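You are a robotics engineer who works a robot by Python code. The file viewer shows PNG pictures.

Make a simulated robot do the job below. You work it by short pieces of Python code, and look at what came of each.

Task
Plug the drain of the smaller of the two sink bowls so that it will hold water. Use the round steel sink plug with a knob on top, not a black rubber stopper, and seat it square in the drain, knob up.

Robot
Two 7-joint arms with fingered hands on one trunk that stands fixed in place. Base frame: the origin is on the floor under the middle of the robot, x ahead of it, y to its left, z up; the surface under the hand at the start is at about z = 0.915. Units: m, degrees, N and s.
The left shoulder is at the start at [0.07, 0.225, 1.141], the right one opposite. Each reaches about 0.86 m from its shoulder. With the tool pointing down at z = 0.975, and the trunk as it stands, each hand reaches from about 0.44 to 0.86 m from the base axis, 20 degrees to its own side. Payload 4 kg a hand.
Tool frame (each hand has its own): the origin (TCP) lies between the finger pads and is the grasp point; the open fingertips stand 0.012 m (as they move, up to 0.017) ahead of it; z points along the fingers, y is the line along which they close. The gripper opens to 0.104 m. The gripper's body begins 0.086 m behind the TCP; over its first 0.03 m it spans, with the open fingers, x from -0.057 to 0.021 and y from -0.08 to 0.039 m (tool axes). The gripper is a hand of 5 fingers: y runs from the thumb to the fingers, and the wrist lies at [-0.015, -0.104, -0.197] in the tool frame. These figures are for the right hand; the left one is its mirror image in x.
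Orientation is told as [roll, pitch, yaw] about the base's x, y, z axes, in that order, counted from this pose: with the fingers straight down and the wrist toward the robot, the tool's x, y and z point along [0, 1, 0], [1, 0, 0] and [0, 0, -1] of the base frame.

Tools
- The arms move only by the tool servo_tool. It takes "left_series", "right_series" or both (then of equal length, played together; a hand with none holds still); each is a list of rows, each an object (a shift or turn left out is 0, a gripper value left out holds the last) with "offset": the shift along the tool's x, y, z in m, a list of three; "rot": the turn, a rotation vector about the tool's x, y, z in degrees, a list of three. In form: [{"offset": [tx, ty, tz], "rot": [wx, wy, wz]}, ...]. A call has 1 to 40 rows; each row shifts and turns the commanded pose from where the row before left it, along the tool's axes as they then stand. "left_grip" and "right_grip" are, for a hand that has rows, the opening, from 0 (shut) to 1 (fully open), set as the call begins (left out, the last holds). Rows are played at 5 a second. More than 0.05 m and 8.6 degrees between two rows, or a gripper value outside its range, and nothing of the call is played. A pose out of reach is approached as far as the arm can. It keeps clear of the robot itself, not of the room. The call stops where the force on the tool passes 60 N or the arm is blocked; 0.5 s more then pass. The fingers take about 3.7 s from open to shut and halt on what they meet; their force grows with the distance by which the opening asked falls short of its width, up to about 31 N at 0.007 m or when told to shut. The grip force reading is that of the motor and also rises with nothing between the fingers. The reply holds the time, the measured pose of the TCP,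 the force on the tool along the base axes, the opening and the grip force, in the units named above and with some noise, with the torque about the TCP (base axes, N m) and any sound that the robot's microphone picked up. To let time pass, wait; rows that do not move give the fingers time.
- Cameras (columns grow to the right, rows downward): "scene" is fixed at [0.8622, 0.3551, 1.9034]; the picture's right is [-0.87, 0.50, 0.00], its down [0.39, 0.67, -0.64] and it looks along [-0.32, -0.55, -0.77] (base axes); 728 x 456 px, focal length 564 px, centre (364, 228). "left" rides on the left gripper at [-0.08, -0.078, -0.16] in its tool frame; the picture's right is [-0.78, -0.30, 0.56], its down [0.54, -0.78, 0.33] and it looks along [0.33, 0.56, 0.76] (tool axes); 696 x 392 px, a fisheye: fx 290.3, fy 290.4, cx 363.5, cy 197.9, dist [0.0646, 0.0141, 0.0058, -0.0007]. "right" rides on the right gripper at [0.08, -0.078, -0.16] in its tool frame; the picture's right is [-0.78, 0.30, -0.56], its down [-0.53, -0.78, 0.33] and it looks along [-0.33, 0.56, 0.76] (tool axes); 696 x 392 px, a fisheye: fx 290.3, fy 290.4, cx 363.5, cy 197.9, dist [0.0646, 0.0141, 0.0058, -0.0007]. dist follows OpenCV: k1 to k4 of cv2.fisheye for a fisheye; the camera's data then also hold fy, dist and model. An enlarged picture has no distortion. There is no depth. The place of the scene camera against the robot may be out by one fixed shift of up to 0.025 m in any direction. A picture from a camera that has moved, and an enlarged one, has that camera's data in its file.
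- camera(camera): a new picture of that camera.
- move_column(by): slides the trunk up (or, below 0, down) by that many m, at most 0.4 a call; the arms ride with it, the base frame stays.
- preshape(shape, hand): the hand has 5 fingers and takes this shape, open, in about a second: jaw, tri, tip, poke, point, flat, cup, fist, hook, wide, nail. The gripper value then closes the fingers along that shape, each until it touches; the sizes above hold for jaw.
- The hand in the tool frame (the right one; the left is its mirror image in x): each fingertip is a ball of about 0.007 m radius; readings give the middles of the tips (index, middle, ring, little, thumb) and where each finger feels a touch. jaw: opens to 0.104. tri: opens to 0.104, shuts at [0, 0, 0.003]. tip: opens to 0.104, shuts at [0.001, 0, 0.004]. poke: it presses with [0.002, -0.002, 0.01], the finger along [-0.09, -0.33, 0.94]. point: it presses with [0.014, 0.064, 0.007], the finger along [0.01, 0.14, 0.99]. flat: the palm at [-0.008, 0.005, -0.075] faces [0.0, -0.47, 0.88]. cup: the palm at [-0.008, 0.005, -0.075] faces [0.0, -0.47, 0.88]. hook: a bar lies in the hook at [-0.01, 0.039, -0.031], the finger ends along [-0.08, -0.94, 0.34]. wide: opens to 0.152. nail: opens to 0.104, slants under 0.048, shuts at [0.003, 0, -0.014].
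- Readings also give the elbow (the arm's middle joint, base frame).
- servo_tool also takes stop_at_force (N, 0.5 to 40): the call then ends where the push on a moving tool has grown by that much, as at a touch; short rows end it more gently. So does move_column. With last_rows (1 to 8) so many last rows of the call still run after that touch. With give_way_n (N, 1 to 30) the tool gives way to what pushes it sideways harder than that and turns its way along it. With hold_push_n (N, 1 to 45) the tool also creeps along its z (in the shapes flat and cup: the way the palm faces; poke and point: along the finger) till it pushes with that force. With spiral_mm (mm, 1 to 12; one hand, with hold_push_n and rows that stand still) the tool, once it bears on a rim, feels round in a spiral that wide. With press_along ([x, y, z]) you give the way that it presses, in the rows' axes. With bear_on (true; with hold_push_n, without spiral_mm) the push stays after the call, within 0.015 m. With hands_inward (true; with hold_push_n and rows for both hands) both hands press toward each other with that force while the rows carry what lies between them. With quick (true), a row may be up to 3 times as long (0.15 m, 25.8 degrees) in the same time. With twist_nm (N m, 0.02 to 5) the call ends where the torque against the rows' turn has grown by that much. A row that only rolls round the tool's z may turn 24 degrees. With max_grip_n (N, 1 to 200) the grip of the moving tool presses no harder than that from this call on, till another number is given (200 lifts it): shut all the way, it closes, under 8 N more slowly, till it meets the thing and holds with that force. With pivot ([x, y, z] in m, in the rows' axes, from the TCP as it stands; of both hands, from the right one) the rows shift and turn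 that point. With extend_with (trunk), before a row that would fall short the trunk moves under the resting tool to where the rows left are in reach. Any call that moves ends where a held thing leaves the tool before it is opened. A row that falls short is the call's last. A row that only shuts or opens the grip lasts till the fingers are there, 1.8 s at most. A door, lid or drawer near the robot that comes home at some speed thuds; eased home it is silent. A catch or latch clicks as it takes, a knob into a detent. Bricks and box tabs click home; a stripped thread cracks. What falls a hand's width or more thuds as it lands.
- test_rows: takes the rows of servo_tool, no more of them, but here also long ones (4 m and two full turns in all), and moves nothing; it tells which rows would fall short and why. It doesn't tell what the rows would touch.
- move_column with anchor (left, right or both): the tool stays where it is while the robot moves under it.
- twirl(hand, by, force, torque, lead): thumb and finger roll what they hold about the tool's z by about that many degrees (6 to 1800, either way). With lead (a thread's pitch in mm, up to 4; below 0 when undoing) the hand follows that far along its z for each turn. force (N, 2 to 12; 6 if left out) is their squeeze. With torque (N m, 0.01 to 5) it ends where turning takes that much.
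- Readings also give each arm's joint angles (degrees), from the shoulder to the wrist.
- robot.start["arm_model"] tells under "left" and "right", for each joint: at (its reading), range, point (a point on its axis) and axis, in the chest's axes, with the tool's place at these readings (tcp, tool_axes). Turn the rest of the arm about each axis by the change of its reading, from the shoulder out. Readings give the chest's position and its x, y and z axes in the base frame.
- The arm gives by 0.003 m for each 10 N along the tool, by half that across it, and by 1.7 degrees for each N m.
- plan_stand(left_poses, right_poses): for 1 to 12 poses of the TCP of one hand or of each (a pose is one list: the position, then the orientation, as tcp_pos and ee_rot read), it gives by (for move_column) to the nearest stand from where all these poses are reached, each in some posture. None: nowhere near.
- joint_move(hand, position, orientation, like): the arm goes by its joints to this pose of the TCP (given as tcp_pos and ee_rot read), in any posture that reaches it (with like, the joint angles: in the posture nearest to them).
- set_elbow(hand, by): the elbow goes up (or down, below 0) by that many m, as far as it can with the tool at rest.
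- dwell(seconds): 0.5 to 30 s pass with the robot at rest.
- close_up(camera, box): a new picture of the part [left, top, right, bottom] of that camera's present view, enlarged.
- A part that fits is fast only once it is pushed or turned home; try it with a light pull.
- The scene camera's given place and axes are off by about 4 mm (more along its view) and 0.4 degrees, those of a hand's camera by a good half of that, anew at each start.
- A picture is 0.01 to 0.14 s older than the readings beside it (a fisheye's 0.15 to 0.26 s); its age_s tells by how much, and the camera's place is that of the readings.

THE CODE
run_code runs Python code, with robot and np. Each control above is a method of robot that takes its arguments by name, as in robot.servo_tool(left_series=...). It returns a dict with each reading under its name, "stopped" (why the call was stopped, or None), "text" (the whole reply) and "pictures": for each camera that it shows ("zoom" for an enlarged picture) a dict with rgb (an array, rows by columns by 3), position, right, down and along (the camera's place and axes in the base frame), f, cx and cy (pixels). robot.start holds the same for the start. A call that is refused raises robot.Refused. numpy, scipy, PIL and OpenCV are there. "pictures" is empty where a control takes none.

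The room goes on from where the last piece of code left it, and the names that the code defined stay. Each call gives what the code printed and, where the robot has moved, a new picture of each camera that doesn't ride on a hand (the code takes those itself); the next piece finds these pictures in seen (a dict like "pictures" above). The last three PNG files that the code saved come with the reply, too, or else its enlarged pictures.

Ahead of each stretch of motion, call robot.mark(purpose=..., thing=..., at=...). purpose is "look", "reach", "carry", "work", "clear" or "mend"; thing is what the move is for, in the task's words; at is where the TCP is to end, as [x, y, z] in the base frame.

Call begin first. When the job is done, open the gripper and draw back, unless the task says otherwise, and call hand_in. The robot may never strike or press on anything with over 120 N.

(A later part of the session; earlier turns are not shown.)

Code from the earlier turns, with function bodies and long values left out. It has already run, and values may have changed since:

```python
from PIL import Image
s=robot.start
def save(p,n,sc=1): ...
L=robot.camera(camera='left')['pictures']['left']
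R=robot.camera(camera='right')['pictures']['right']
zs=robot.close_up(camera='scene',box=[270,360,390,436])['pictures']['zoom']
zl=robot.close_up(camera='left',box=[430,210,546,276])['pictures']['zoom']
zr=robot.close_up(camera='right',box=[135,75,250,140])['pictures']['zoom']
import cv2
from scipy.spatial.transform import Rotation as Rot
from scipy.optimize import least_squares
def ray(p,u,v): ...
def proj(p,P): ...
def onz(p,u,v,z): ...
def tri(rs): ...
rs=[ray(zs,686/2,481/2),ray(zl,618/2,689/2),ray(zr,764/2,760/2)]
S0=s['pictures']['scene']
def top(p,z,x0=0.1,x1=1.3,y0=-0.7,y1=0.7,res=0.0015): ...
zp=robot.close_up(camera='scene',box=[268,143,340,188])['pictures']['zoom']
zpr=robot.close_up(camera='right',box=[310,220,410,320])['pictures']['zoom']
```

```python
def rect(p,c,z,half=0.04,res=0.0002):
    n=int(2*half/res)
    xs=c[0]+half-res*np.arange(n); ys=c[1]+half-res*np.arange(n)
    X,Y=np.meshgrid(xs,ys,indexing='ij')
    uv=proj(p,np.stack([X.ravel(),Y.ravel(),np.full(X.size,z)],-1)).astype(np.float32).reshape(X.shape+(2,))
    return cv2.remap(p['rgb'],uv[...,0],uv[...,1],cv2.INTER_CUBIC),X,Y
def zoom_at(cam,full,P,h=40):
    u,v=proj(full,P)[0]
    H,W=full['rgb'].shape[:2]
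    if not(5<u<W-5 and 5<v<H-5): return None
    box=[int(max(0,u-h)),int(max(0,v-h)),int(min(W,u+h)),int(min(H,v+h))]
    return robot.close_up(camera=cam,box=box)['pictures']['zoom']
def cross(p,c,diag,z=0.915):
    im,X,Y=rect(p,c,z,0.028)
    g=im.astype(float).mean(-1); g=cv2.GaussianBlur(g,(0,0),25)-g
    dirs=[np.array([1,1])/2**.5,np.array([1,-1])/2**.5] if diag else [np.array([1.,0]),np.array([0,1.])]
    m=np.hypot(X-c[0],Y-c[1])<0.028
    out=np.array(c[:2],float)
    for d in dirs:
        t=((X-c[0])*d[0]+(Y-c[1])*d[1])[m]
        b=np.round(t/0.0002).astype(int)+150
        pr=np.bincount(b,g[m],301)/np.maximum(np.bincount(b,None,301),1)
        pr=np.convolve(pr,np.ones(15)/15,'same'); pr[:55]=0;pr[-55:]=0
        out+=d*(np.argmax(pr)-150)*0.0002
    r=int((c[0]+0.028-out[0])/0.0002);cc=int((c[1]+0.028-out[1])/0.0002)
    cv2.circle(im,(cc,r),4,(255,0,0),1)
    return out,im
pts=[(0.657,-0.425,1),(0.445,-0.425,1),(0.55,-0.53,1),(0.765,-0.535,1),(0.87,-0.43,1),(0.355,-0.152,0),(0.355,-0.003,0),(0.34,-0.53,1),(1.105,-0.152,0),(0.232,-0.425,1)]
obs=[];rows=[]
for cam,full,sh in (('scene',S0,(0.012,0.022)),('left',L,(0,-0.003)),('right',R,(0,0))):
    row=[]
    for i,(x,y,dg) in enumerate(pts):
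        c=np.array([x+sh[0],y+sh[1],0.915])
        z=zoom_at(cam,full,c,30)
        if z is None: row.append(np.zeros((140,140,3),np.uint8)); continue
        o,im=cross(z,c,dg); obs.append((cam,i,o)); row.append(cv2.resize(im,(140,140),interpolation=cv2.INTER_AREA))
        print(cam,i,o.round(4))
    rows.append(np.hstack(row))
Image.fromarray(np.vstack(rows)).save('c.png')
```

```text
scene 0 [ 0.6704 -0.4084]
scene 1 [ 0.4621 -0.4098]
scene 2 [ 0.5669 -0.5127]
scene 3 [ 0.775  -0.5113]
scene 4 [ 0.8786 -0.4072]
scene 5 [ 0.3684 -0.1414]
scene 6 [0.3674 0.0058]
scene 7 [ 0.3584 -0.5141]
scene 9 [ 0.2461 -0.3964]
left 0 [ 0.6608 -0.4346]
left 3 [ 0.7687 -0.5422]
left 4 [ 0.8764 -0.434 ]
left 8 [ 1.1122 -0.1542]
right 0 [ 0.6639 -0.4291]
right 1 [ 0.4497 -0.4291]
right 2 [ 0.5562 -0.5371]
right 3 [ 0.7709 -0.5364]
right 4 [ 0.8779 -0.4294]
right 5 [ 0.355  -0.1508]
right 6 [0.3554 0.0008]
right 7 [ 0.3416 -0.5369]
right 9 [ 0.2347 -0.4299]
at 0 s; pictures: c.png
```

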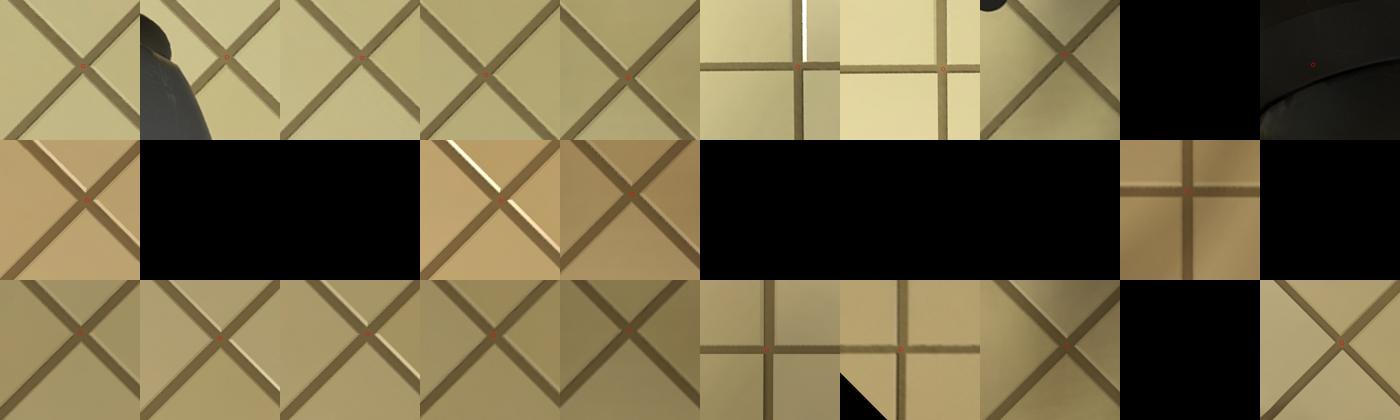

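```python
full={'scene':S0,'left':L,'right':R}
O=[]
for cam,i,o in obs:
    if (cam,i) in (('scene',9),('left',8),('right',9)): continue
    d=np.array([o[0],o[1],0.915])-full[cam]['position']; O.append((cam,i,d/np.linalg.norm(d)))
for cam,r_ in zip(('scene','left','right'),rs): O.append((cam,'hub',r_[1]))
ci={'scene':0,'left':1,'right':2}
def res(x):
    r=[]
    for c,k in ci.items():
        r+=list(x[6*k:6*k+3]/(0.014 if k==0 else 0.0025)); r+=list(x[6*k+3:6*k+6]/np.radians(0.3 if k==0 else 0.2))
    zc=x[18]; r.append((zc-0.915)/0.002)
    for cam,i,d in O:
        k=ci[cam]
        P=x[19:22] if i=='hub' else np.array([x[22+2*i],x[23+2*i],zc])
        v=P-full[cam]['position']-x[6*k:6*k+3]; v/=np.linalg.norm(v)
        r+=list((v-Rot.from_rotvec(x[6*k+3:6*k+6]).apply(d))/0.0005)
    return np.array(r)
x0=np.r_[np.zeros(18),0.915,0.676,-0.128,0.73,np.array(pts)[:8,:2].ravel()]
sol=least_squares(res,x0); X=sol.x
sd=np.sqrt(np.diag(np.linalg.inv(sol.jac.T@sol.jac)))
print(sol.cost); print(X[:18].reshape(3,6).round(4)); print(X[18:22].round(4),sd[18:22].round(4)); print(X[22:].reshape(-1,2).round(4))
def adj(p,cam):
    k=ci[cam]; q=dict(p); Rr=Rot.from_rotvec(X[6*k+3:6*k+6])
    q['position']=np.array(p['position'])+X[6*k:6*k+3]
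    for a in('right','down','along'): q[a]=Rr.apply(p[a])
    return q
def circ_res(p,uv,c,r):
    P=np.array([onz(p,u,v,c[2]) for u,v in uv]); return np.hypot(P[:,0]-c[0],P[:,1]-c[1])-r
A=adj(zp,'scene');B=adj(zpr,'right')
disc_s=np.array([(302,450),(330,350),(395,273),(550,184),(750,153),(890,172),(1050,262),(1126,400),(1100,520),(1000,632),(900,686),(700,728),(500,690),(380,612),(320,525)])/2
disc_r=np.array([(512,690),(520,600),(565,478),(650,385),(790,342),(880,358),(1005,445),(525,810),(580,940),(640,1010)])/2
knob_s=np.array([(598,330),(612,365),(650,388),(690,394),(745,384),(790,355),(805,318),(797,285)])/2
knob_r=np.array([(837,690),(842,650),(870,610),(905,595),(845,730)])/2
top_s=np.array([(610,300),(625,333),(685,352),(745,338),(778,310),(785,285),(770,252),(710,231),(640,250)])/2
top_r=np.array([(871,680),(878,642),(900,618),(874,708)])/2
def f(x):
    cx,cy,zd,rd,zk,rk,zt,rt=x
    return np.r_[circ_res(A,disc_s,(cx,cy,zd),rd),circ_res(B,disc_r,(cx,cy,zd),rd),circ_res(A,knob_s,(cx,cy,zk),rk),circ_res(B,knob_r,(cx,cy,zk),rk),circ_res(A,top_s,(cx,cy,zt),rt),circ_res(B,top_r,(cx,cy,zt),rt)]
so=least_squares(f,[0.47,-0.62,0.925,0.048,0.945,0.012,0.95,0.01]); print(so.x.round(4),np.abs(so.fun).max())
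PL=so.x
for z in (0.928,0.931,0.934,0.937): print(z,[np.hypot(*(onz(A,u/2,v/2,z)[:2]-PL[:2])).round(4) for u,v in ((664,415),(710,447),(760,412))])
```

```text
7.843065294215511
[[-0.001   0.0057  0.0259 -0.006  -0.0015 -0.0045]
 [ 0.0018  0.0016 -0.0042 -0.0008 -0.0024  0.0004]
 [-0.0018 -0.0018  0.0006  0.0009 -0.0008  0.0013]]
[ 0.9168  0.6798 -0.1259  0.7224] [0.0019 0.0027 0.0024 0.0029]
[[ 0.6619 -0.4301]
 [ 0.4479 -0.4302]
 [ 0.5544 -0.5377]
 [ 0.7688 -0.5369]
 [ 0.8757 -0.43  ]
 [ 0.3532 -0.1526]
 [ 0.3534 -0.0012]
 [ 0.3402 -0.5378]]
[ 0.4707 -0.6227  0.9328  0.0517  0.9518  0.0129  0.9569  0.0108] 0.0010197076031105215
0.928 [np.float64(0.011), np.float64(0.0026), np.float64(0.0099)]
0.931 [np.float64(0.0085), np.float64(0.001), np.float64(0.0076)]
0.934 [np.float64(0.0066), np.float64(0.004), np.float64(0.0062)]
0.937 [np.float64(0.006), np.float64(0.0071), np.float64(0.0062)]
at 0 s; pictures: none, as the robot has not moved
```

```python
As,Al,Ar=adj(zs,'scene'),adj(zl,'left'),adj(zr,'right')
def fitc(sets,x0):
    so=least_squares(lambda x:np.concatenate([circ_res(p,np.array(uv)/2,x[:3],x[3]) for p,uv in sets]),x0)
    return so.x.round(4),np.abs(so.fun).max().round(4)
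outer=[(As,[(367,470),(690,156),(997,440),(670,760),(450,257),(900,228),(905,670),(450,678)]),
       (Al,[(327,680),(610,410),(915,690),(630,953),(830,490),(830,873),(420,880),(410,488)]),
       (Ar,[(485,680),(690,536),(1019,775),(810,921),(560,822),(900,603),(950,890),(550,572)])]
print('outer',fitc(outer,[0.68,-0.126,0.735,0.057]))
ch=[(As,[(427,465),(690,209),(935,445),(675,697),(500,285),(860,275)]),
    (Al,[(375,680),(610,460),(852,685),(625,886)]),
    (Ar,[(541,680),(700,570),(973,765),(800,881)])]
print('chamfer top',fitc(ch,[0.68,-0.126,0.735,0.045]))
inn=[(As,[(447,470),(690,235),(918,450)]),(Al,[(397,680),(610,478),(838,680)]),(Ar,[(558,695),(710,591),(955,770)])]
print('bore',fitc(inn,[0.68,-0.126,0.735,0.045]))
for yaw in (0,-20,-40):
    print(yaw,robot.plan_stand(right_poses=[[0.471,-0.623,0.95,0,0,yaw],[0.471,-0.623,1.03,0,0,yaw],[0.66,-0.14,1.0,0,0,0],[0.68,-0.126,0.755,0,0,0]])['text'])
zf=robot.close_up(camera='scene',box=[130,260,330,456])['pictures']['zoom']; save(zf,'z1.png',2)
zh=robot.close_up(camera='scene',box=[310,0,490,120])['pictures']['zoom']; save(zh,'z2.png',2)
```

```text
outer (array([ 0.6798, -0.126 ,  0.7367,  0.0577]), np.float64(0.0014))
chamfer top (array([ 0.6801, -0.1262,  0.7381,  0.0464]), np.float64(0.0021))
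bore (array([ 0.6796, -0.126 ,  0.7338,  0.0433]), np.float64(0.0003))
0 by: 0.0
-20 by: 0.0
-40 by: 0.0
at 0 s; pictures: scene, z1.png, z2.png
```

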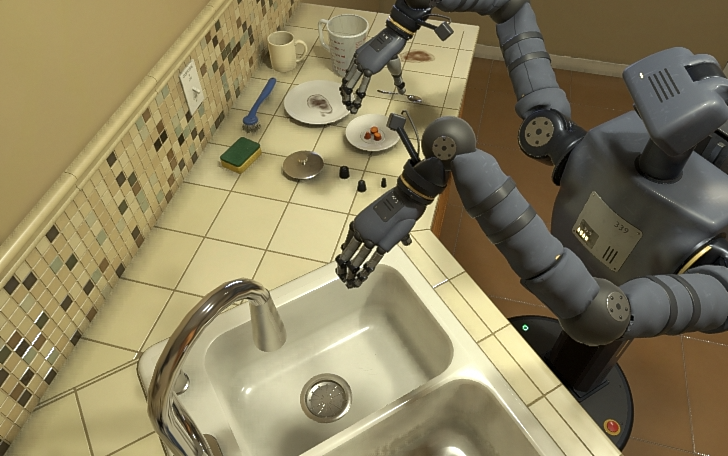

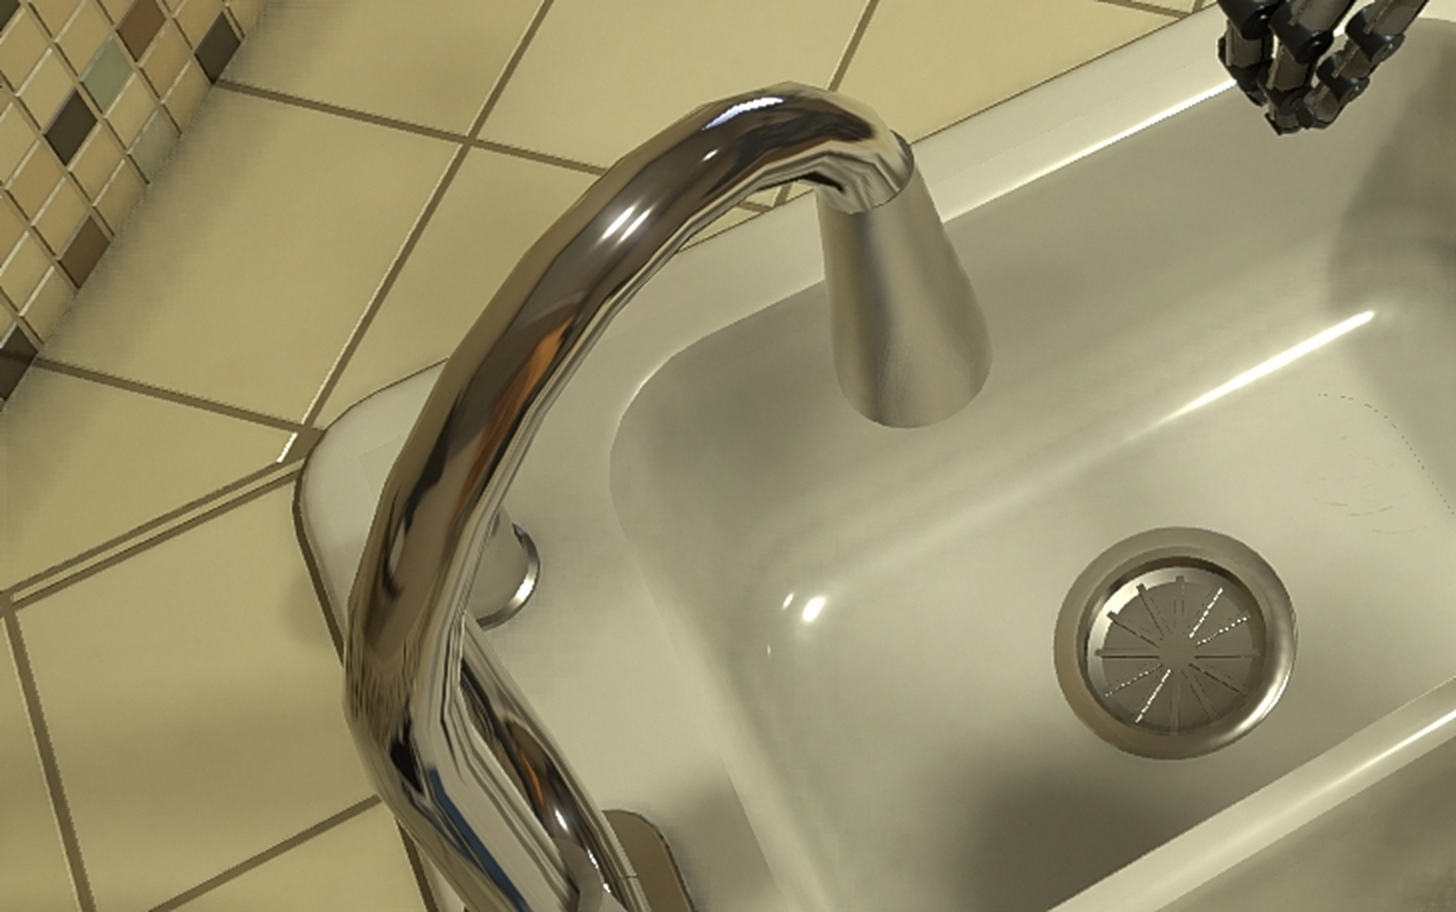

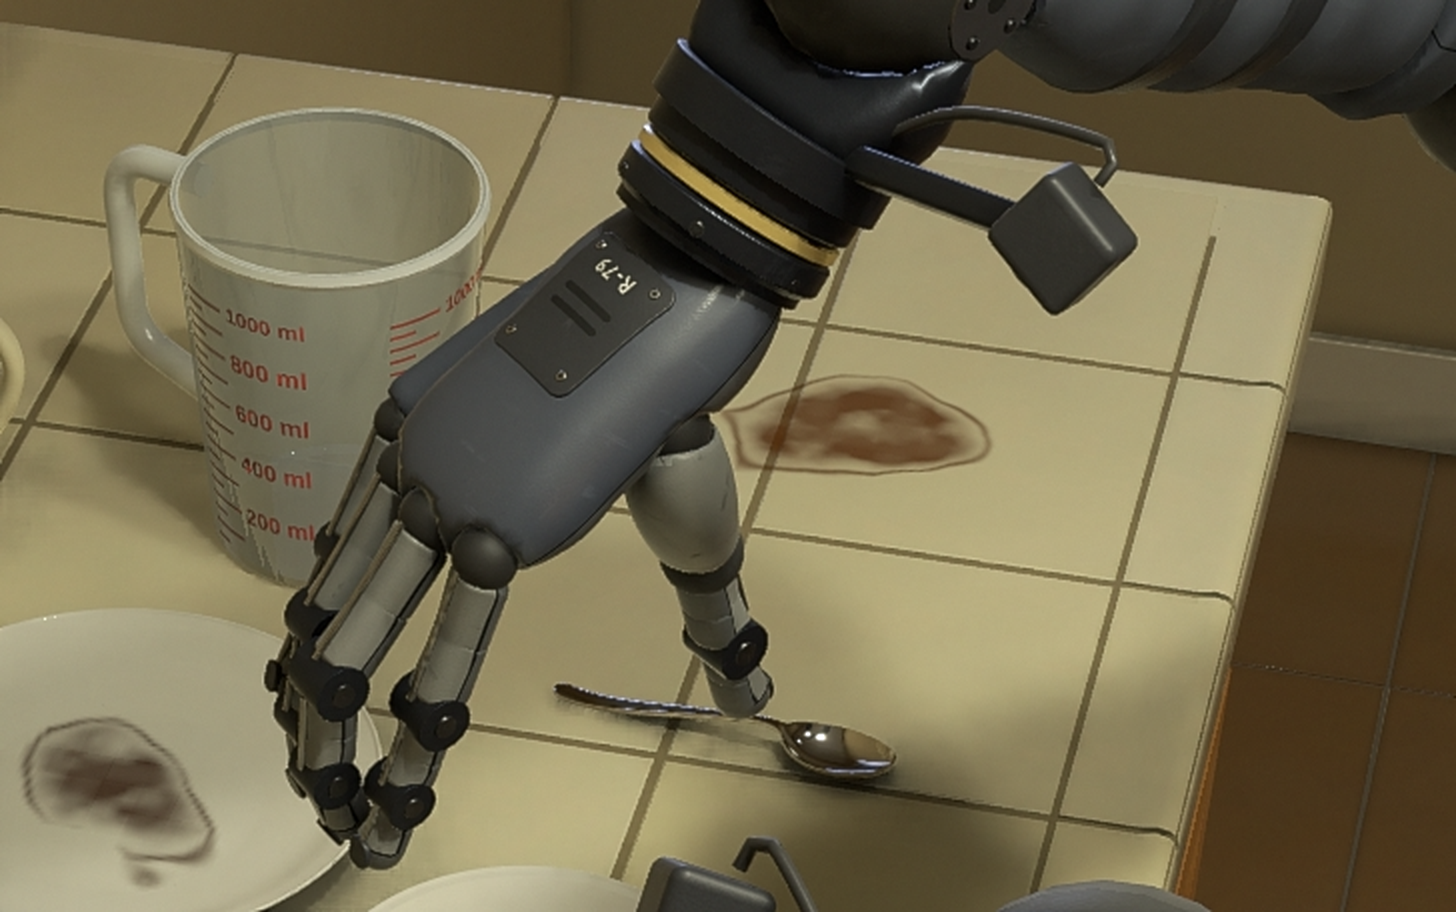

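```python
from scipy.interpolate import BSpline
from scipy.spatial.transform import Slerp
R0=np.array([[0,1,0],[1,0,0],[0,0,-1.]]).T
def RM(e): return Rot.from_euler('xyz',e,degrees=True).as_matrix()@R0
def curve(ctrl,n,ease=True):
    ctrl=np.array(ctrl,float); k=min(3,len(ctrl)-1)
    kn=np.r_[np.zeros(k),np.linspace(0,1,len(ctrl)-k+1),np.ones(k)]
    P=BSpline(kn,ctrl,k)(np.linspace(0,1,600)); sl=np.r_[0,np.cumsum(np.linalg.norm(np.diff(P,axis=0),axis=1))]
    t=np.linspace(0,1,n+1); u=t*t*(3-2*t) if ease else t
    return np.stack([np.interp(u*sl[-1],sl,P[:,i]) for i in range(3)],-1),u
def mkrows(ctrl,e0,e1,n,ease=True):
    P,u=curve(ctrl,n,ease)
    Rs=Slerp([0,1],Rot.from_matrix([RM(e0),RM(e1)]))(np.clip(u,0,1)).as_matrix()
    return [{'offset':(Rs[i].T@(P[i+1]-P[i])).tolist(),'rot':Rot.from_matrix(Rs[i].T@Rs[i+1]).as_rotvec(degrees=True).tolist()} for i in range(n)]
eg=[0,0,-20]
K=np.array([PL[0],PL[1],0.952])
G=K-RM(eg)@np.array([-0.002,0,0])
pre=G+[0,0,0.045]
p0=np.array(s['right_tcp_pos'])
rr=mkrows([p0,[pre[0],pre[1],1.12],pre],s['right_ee_rot'],eg,14)
lr=mkrows([s['left_tcp_pos'],[0.55,0.16,1.221]],s['left_ee_rot'],[0,0,0],14)
print(max(np.linalg.norm(r['offset']) for r in rr))
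print(robot.test_rows(left_series=lr,right_series=rr)['text'])
D=np.array([0.680,-0.126,0.757])
tr=mkrows([p0,G],s['right_ee_rot'],eg,4)+mkrows([G,G+[0,0,0.09],[0.56,-0.42,1.04],[0.66,-0.14,1.04],D+[0,0,0.17],D],eg,[0,0,0],20)
tl=mkrows([s['left_tcp_pos'],[0.55,0.16,1.221]],s['left_ee_rot'],[0,0,0],4)+[{}]*20
print(robot.test_rows(left_series=tl,right_series=tr)['text'])
```

```text
0.033414265465116104
every row is in reach
left fingertips at the last pose, as now bent (base frame): [[0.608, 0.154, 1.219], [0.609, 0.171, 1.218], [0.61, 0.188, 1.222], [0.607, 0.203, 1.241], [0.491, 0.16, 1.22]]
right fingertips at the last pose, as now bent (base frame): [[0.527, -0.634, 0.995], [0.522, -0.651, 0.994], [0.517, -0.667, 0.998], [0.51, -0.68, 1.017], [0.415, -0.6, 0.996]]
every row is in reach
left fingertips at the last pose, as now bent (base frame): [[0.608, 0.154, 1.219], [0.609, 0.171, 1.218], [0.61, 0.188, 1.222], [0.607, 0.203, 1.242], [0.491, 0.16, 1.221]]
right fingertips at the last pose, as now bent (base frame): [[0.737, -0.12, 0.755], [0.738, -0.137, 0.754], [0.738, -0.154, 0.758], [0.736, -0.169, 0.777], [0.62, -0.126, 0.756]]
at 0 s; pictures: scene
```

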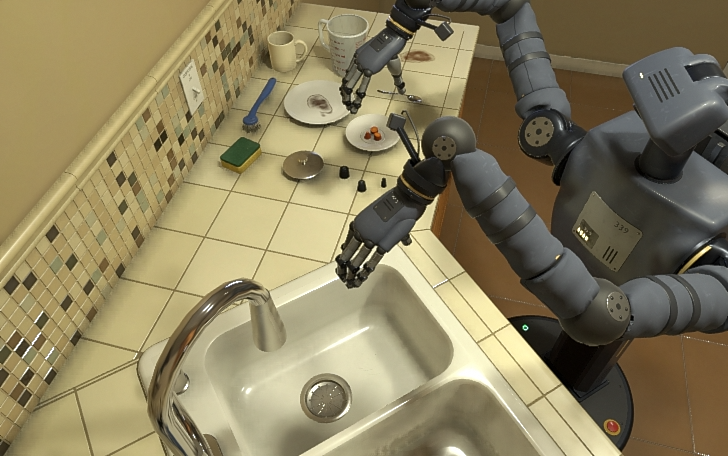

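```python
robot.mark(purpose='reach',thing='round steel sink plug',at=pre.tolist())
r=robot.preshape(shape='tri',hand='right')
r=robot.servo_tool(left_series=lr,right_series=rr,right_grip=0.45)
print(r['text'])
R1=robot.camera(camera='right')['pictures']['right']; save(R1,'r.png',2)
z1=zoom_at('right',R1,K,75); save(z1,'z1.png',2)
z2=robot.close_up(camera='scene',box=[243,115,363,190])['pictures']['zoom']; save(z2,'z2.png',2)
```

```text
time_s: 4.2
left_tcp_pos: [0.5503, 0.1598, 1.2222]
left_ee_rot: [-0.1, -0.1, 0.1]
left_wrist_force: [-0.1, -0.4, 0.0]
left_wrist_torque: [-0.01, 0.0, 0.01]
left_opening: 0.1038
left_finger_force: 0.0
left_shape: jaw
left_fingertips: [[-0.0062, 0.0575, 0.0037], [0.0106, 0.0594, 0.0033], [0.028, 0.06, 0.0005], [0.0431, 0.0575, -0.0193], [-0.0003, -0.0589, 0.0019]]
left_joint angles: [111.7, 36.3, -68.7, 92.8, 78.1, -102.5, 53.0]
left_elbow: [0.3271, 0.4081, 1.2514]
right_tcp_pos: [0.4715, -0.6191, 0.9963]
right_ee_rot: [0.2, 0.1, -20.0]
right_wrist_force: [-0.1, -0.2, -0.8]
right_wrist_torque: [-0.01, -0.02, 0.02]
right_opening: 0.0467
right_finger_force: 0.0
right_shape: tri
right_fingertips: [[0.0089, 0.0297, 0.004], [-0.0087, 0.0305, 0.0031], [-0.0246, -0.0067, -0.0554], [-0.0368, -0.0071, -0.0607], [0.0002, -0.0303, 0.0036]]
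right_joint angles: [21.9, 103.4, -26.2, 90.1, 91.6, -50.6, 18.5]
right_elbow: [0.0625, -0.5476, 1.2116]
left joints allow a turn about the tool's z of: [110.0, -100.0]
right joints allow a turn about the tool's z of: [150.0, -90.0]
trunk travel left (down, up): [-0.636, 0.304]
chest position: [-0.0005, 0.0001, 1.1424]
chest axes: [[1.0, 0.0, -0.0002], [0.0, 1.0, 0.0003], [0.0002, -0.0003, 1.0]]
at 4 s; pictures: scene, r.png, z1.png, z2.png
```

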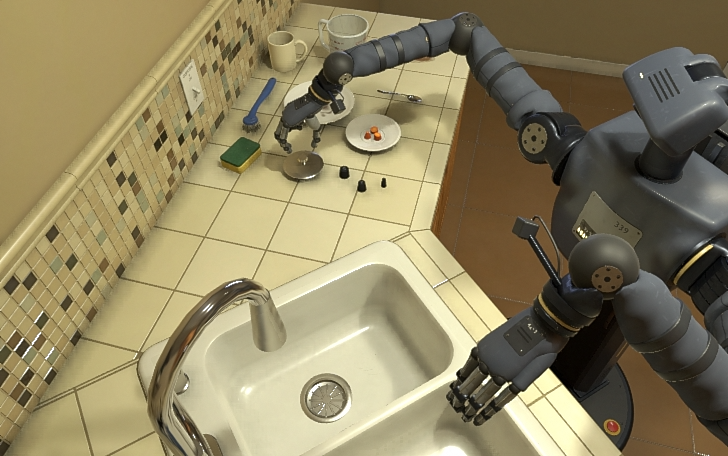

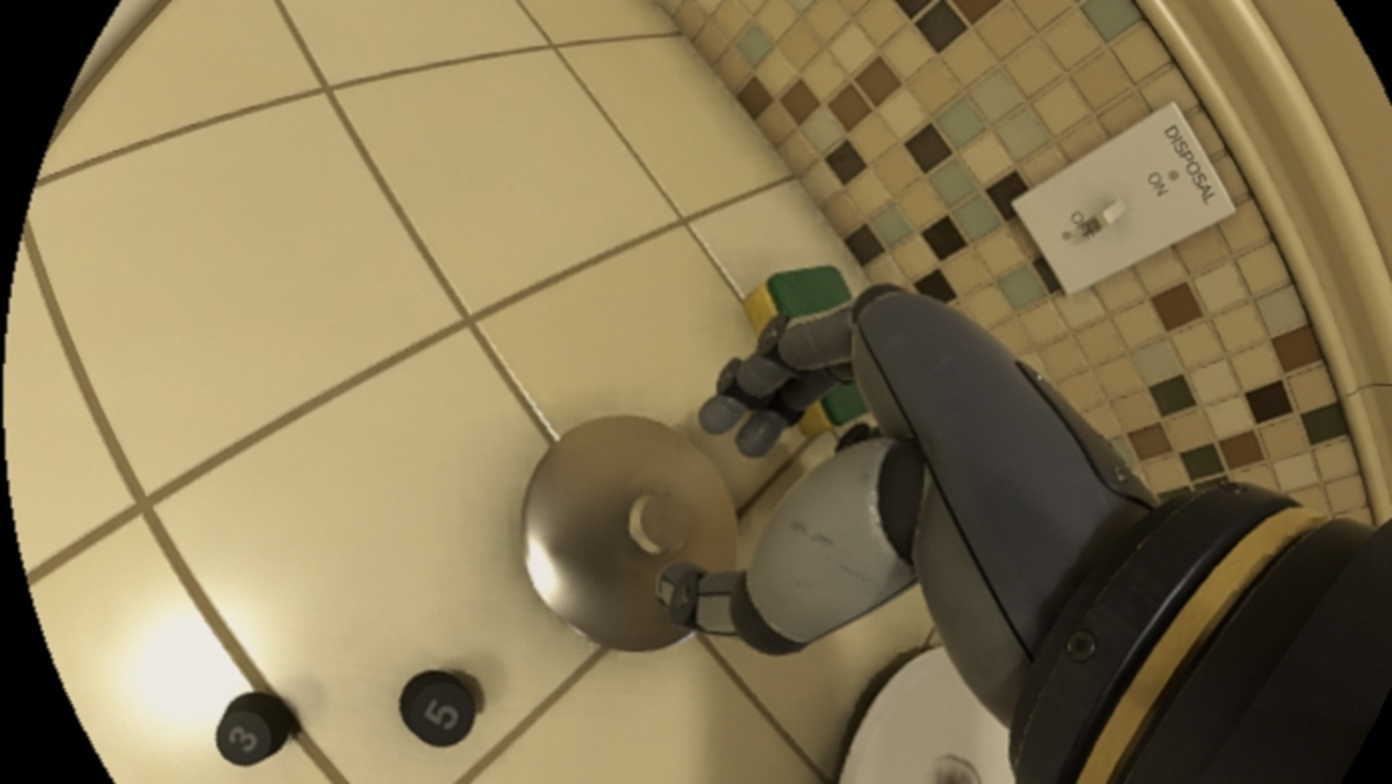

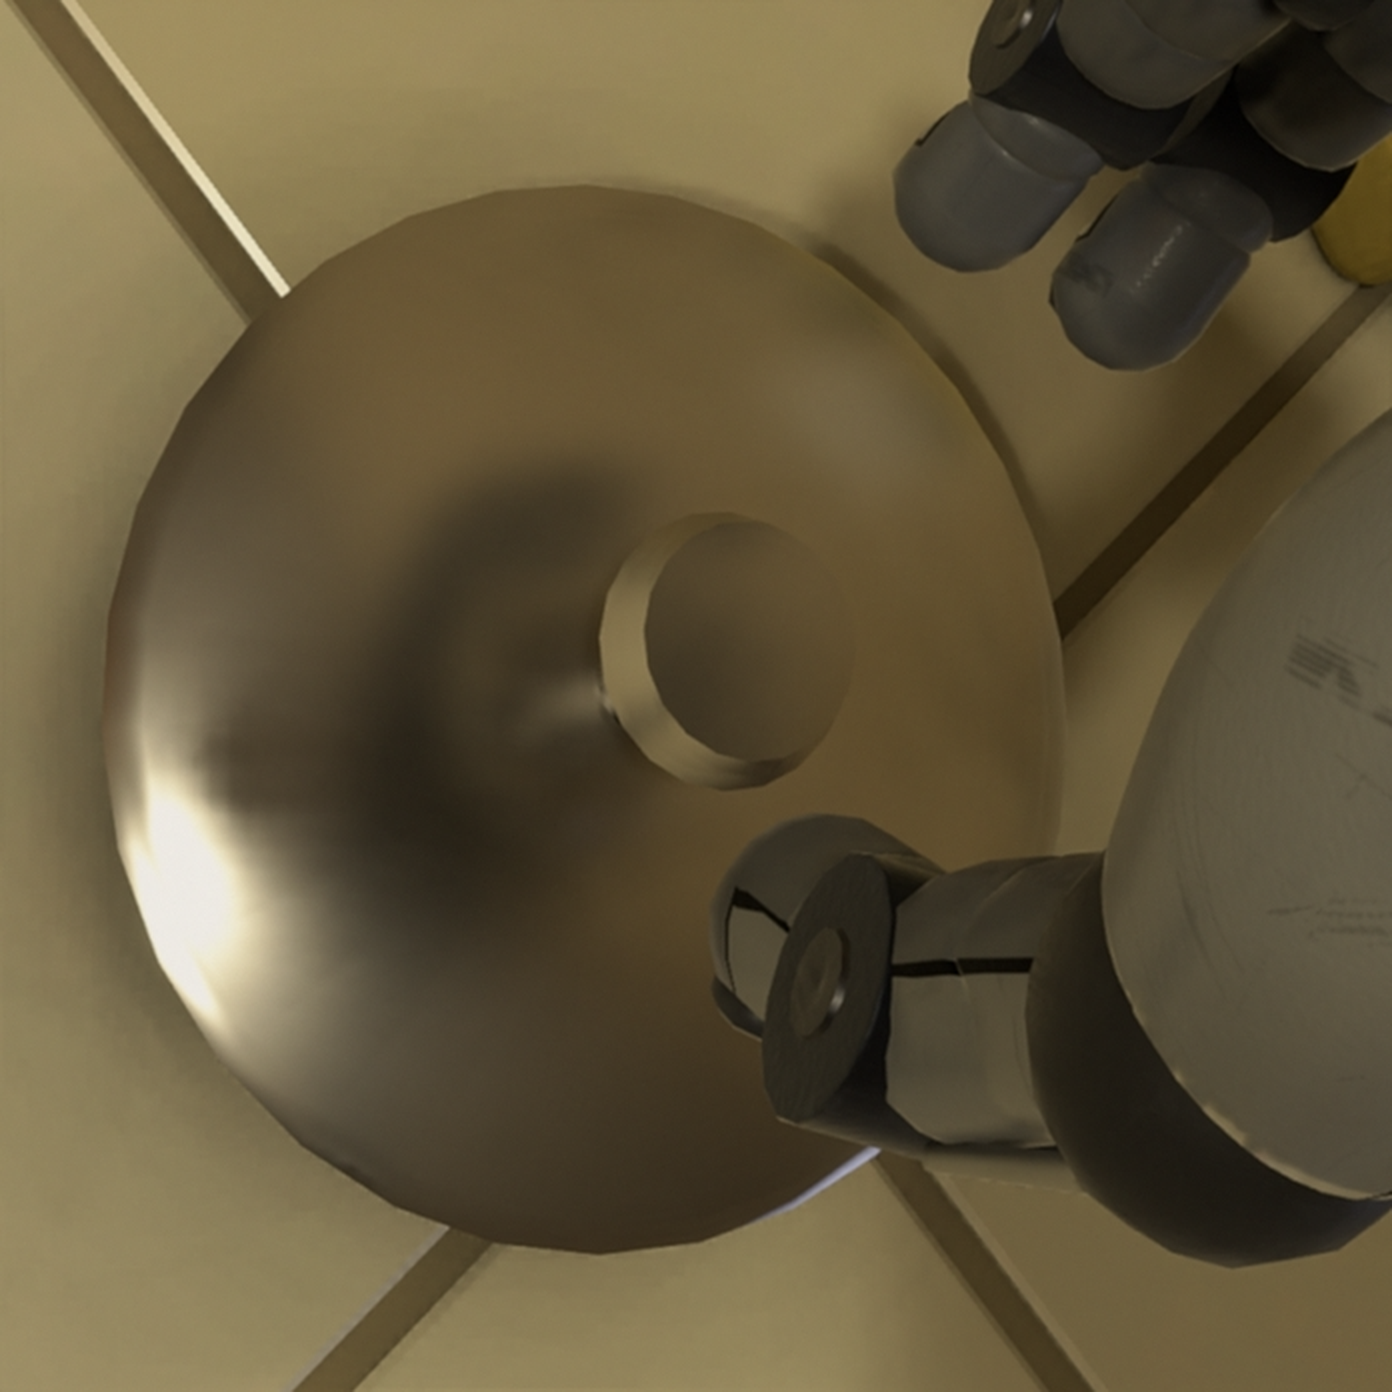

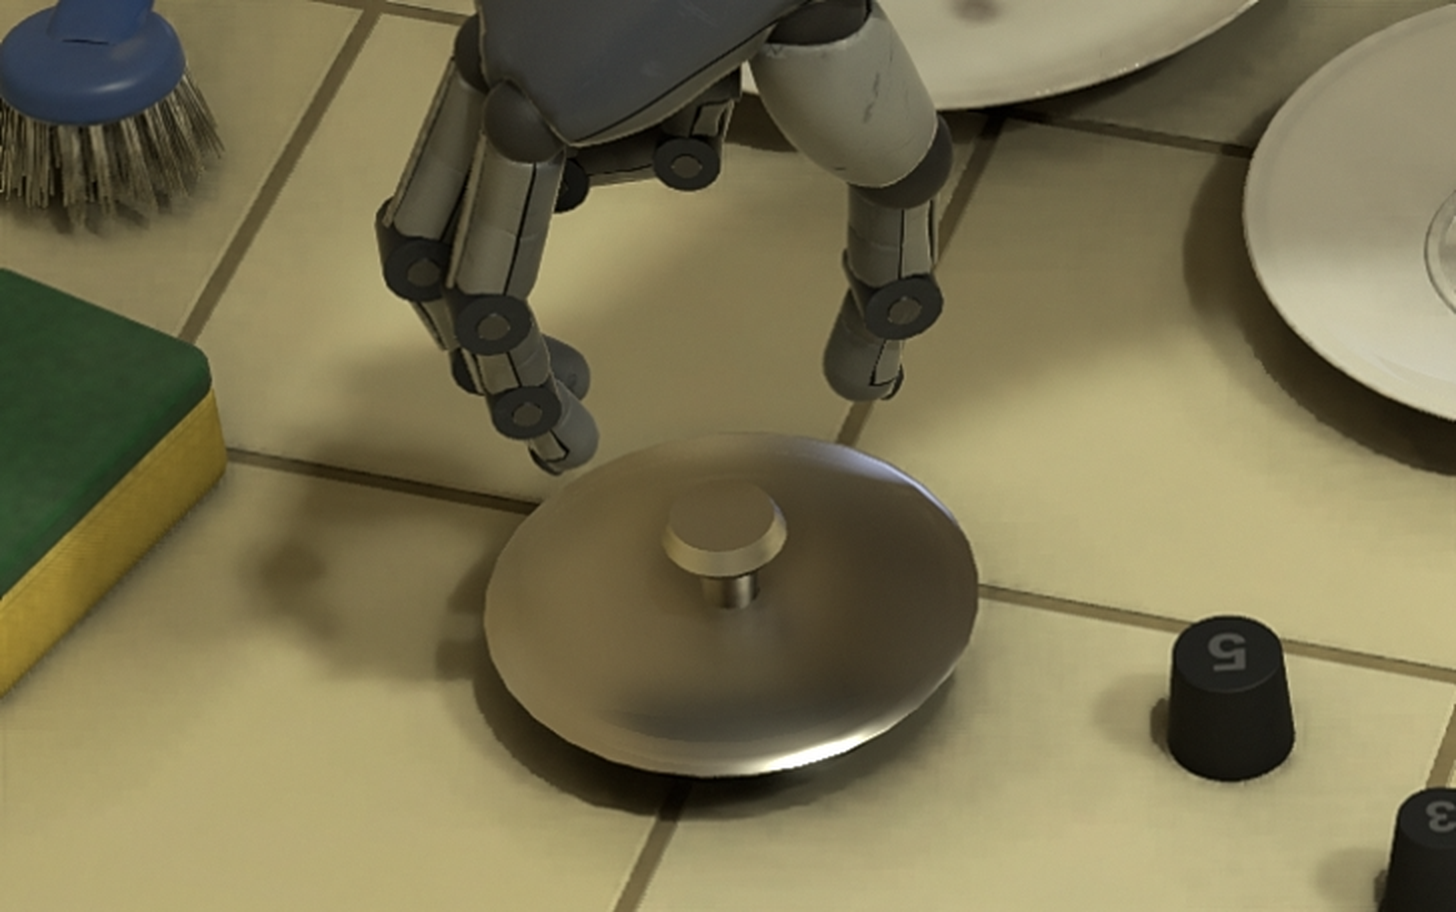

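```python
r1=r
T=np.array(r['right_tcp_pos']);Rm=RM(r['right_ee_rot'])
tips=T+np.array(r['right_fingertips'])@Rm.T
print('tips in hand zoom',(2*proj(z1,tips[[0,1,4]])).round()); print('tips in scene',(2*proj(adj(z2,'scene'),tips[[0,1,4]])).round())
print({k:v for k,v in z1.items() if k!='rgb'})
print('cam in tool',Rm.T@(z1['position']-T))
disc_1=np.array([(104,700),(135,515),(185,408),(288,292),(410,217),(585,185),(755,220),(900,322),(1000,463),(1057,610),(1066,750),(790,1210),(600,1254),(450,1226),(300,1142),(170,980),(120,850)])/2
knob_1=np.array([(599,640),(607,592),(640,542),(720,512),(612,705),(660,765),(725,790),(775,780)])/2
top_1=np.array([(645,630),(655,580),(680,541),(735,519),(800,540),(660,697),(700,745),(755,761),(805,750),(853,650)])/2
for name,BB in (('raw',zpr),('adj',B)):
    def f(x):
        cx,cy,zd,rd,zk,rk,zt,rt=x
        o=[]
        for p,a,b,c,w in ((A,disc_s,knob_s,top_s,0.3),(BB,disc_r,knob_r,top_r,0.5),(z1,disc_1,knob_1,top_1,1)):
            o+=[w*circ_res(p,a,(cx,cy,zd),rd),w*circ_res(p,b,(cx,cy,zk),rk),w*circ_res(p,c,(cx,cy,zt),rt)]
        return np.concatenate(o)
    so=least_squares(f,PL); print(name,so.x.round(4),np.abs(so.fun).max())
for rd in (0.051,0.0517):
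    so=least_squares(lambda x:circ_res(z1,disc_1,x,rd),[0.47,-0.62,0.93]); print(rd,so.x.round(4),np.abs(so.fun).max())
    c=so.x
    for uv in (knob_1,top_1):
        s2=least_squares(lambda x:circ_res(z1,uv,(c[0],c[1],x[0]),x[1]),[0.95,0.012]); print('  ',s2.x.round(4),np.abs(s2.fun).max())
for i in (2,7,3):
    c=np.r_[X[22+2*i:24+2*i],0.915]; zz=zoom_at('right',R1,c,50)
    if zz is not None: print(i,c,cross(zz,c,1)[0])
```

```text
tips in hand zoom [[ 958.  197.]
 [1124.  292.]
 [ 799.  919.]]
tips in scene [[569. 446.]
 [556. 385.]
 [859. 378.]]
{'position': array([ 0.4251, -0.519 ,  1.1565]), 'right': array([ 0.0121, -0.8335,  0.5524]), 'down': array([-0.9133, -0.2342, -0.3333]), 'along': array([ 0.4071, -0.5005, -0.7641]), 'f': 1222.8, 'cx': 507.4, 'cy': 51.8, 'age_s': 0.209}
cam in tool [ 0.07875175 -0.07811744 -0.15978998]
raw [ 0.471  -0.6219  0.9333  0.0513  0.9521  0.0129  0.957   0.0109] 0.0006592514459699307
adj [ 0.4709 -0.6219  0.9335  0.0512  0.9522  0.0127  0.9573  0.0108] 0.0005412324785466589
0.051 [ 0.4708 -0.6217  0.934 ] 0.0003770873798405461
   [0.9523 0.0127] 0.0001730317039524039
   [0.9574 0.0108] 0.0003315150573529775
0.0517 [ 0.4714 -0.6231  0.931 ] 0.0003822630871285343
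   [0.9495 0.0129] 0.0001754065866609797
   [0.9547 0.011 ] 0.00033606552438102295
2 [ 0.55444    -0.53771155  0.915     ] [ 0.55557137 -0.53771155]
3 [ 0.76884803 -0.53691923  0.915     ] [ 0.7679995  -0.53776776]
at 4 s; pictures: 047_zoom.png, 048_zoom.png
```

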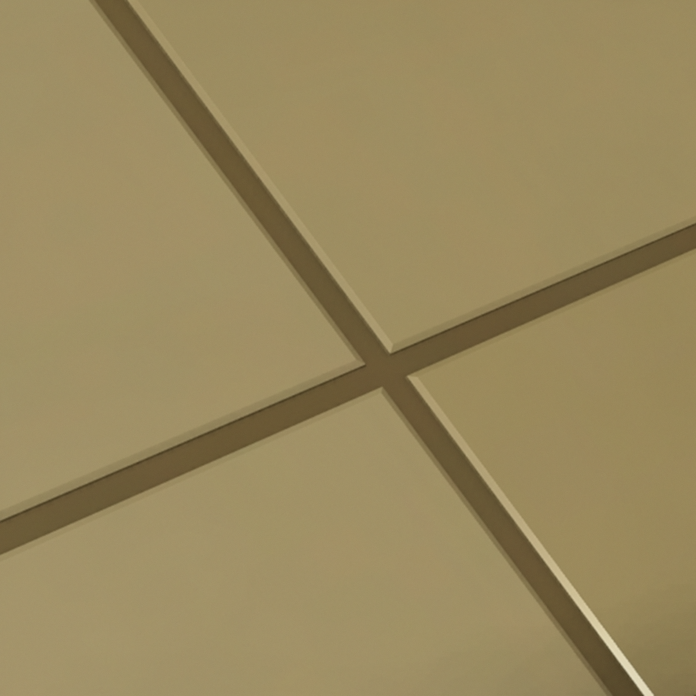

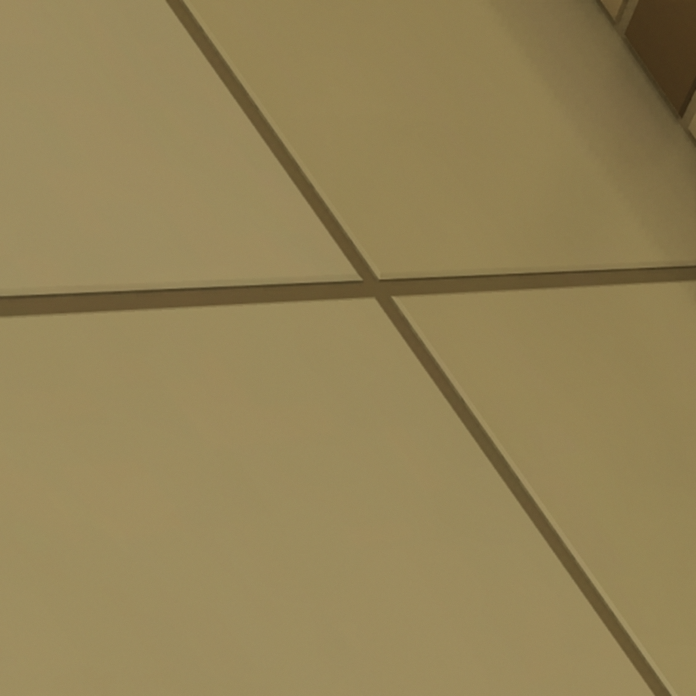

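```python
G=np.array([0.471,-0.622,0.951])
robot.mark(purpose='reach',thing='round steel sink plug',at=G.tolist())
r=robot.servo_tool(right_series=mkrows([T+[0,-0.0007,0],G],[0.1,0.05,-20],eg,6))
print({k:v for k,v in r.items() if k.startswith('right')})
r=robot.servo_tool(right_series=[{}]*7,right_grip=0.0,max_grip_n=12)
print(r['text'])
R2=robot.camera(camera='right')['pictures']['right']
z3=zoom_at('right',R2,G-[0,0,0.015],90); save(z3,'z1.png',2)
z4=robot.close_up(camera='scene',box=[243,115,363,190])['pictures']['zoom']; save(z4,'z2.png',2)
```

```text
{'right_tcp_pos': [0.4703, -0.6214, 0.9528], 'right_ee_rot': [0.2, 0.1, -20.0], 'right_wrist_force': [-0.6, 0.3, -0.5], 'right_wrist_torque': [-0.01, 0.0, 0.01], 'right_opening': 0.0467, 'right_finger_force': 0.1, 'right_shape': 'tri', 'right_fingertips': [[0.0089, 0.0297, 0.004], [-0.0087, 0.0305, 0.0031], [-0.0246, -0.0067, -0.0554], [-0.0368, -0.0071, -0.0607], [0.0002, -0.0303, 0.0036]], 'right_joint angles': [21.2, 101.9, -31.8, 90.5, 89.3, -44.4, 20.0], 'right_elbow': [0.0644, -0.554, 1.2004], "right joints allow a turn about the tool's z of": [80.0, -100.0]}
time_s: 9.2
left_tcp_pos: [0.5502, 0.1598, 1.2224]
left_ee_rot: [-0.1, -0.1, 0.1]
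left_wrist_force: [0.4, -0.4, -0.4]
left_mean force: [-0.11, -0.1, 0.01]
left_wrist_torque: [-0.01, 0.02, -0.01]
left_opening: 0.1038
left_finger_force: 0.1
left_shape: jaw
left_fingertips: [[-0.0062, 0.0575, 0.0037], [0.0106, 0.0594, 0.0033], [0.028, 0.06, 0.0005], [0.0431, 0.0575, -0.0193], [-0.0003, -0.0589, 0.0019]]
left_joint angles: [111.7, 36.3, -68.7, 92.8, 78.1, -102.5, 53.0]
left_elbow: [0.3266, 0.4061, 1.2496]
right_tcp_pos: [0.4703, -0.6216, 0.953]
right_ee_rot: [0.2, 0.1, -20.0]
right_wrist_force: [-0.2, -0.4, 0.6]
right_mean force: [0.1, 0.11, 0.16]
right_wrist_torque: [-0.03, 0.0, -0.02]
right_opening: 0.0173
right_finger_force: 11.0
right_shape: tri
right_fingertips: [[0.01, 0.0129, 0.0043], [-0.0072, 0.0142, 0.0048], [-0.0252, -0.005, -0.0651], [-0.037, -0.0049, -0.0717], [-0.0003, -0.0184, 0.0033]]
right_touch: [[0.0067, 0.0094, 0.0026], [-0.0071, 0.0104, 0.0037], -, -, [-0.0005, -0.0143, 0.0031]]
right_joint angles: [21.2, 101.9, -31.8, 90.4, 89.3, -44.4, 20.0]
right_elbow: [0.0644, -0.554, 1.2004]
right joints allow a turn about the tool's z of: [80.0, -100.0]
trunk travel left (down, up): [-0.636, 0.304]
chest position: [-0.0006, 0.0002, 1.1424]
chest axes: [[1.0, 0.0, -0.0001], [0.0, 1.0, 0.0001], [0.0001, -0.0001, 1.0]]
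at 9 s; pictures: scene, z1.png, z2.png
```

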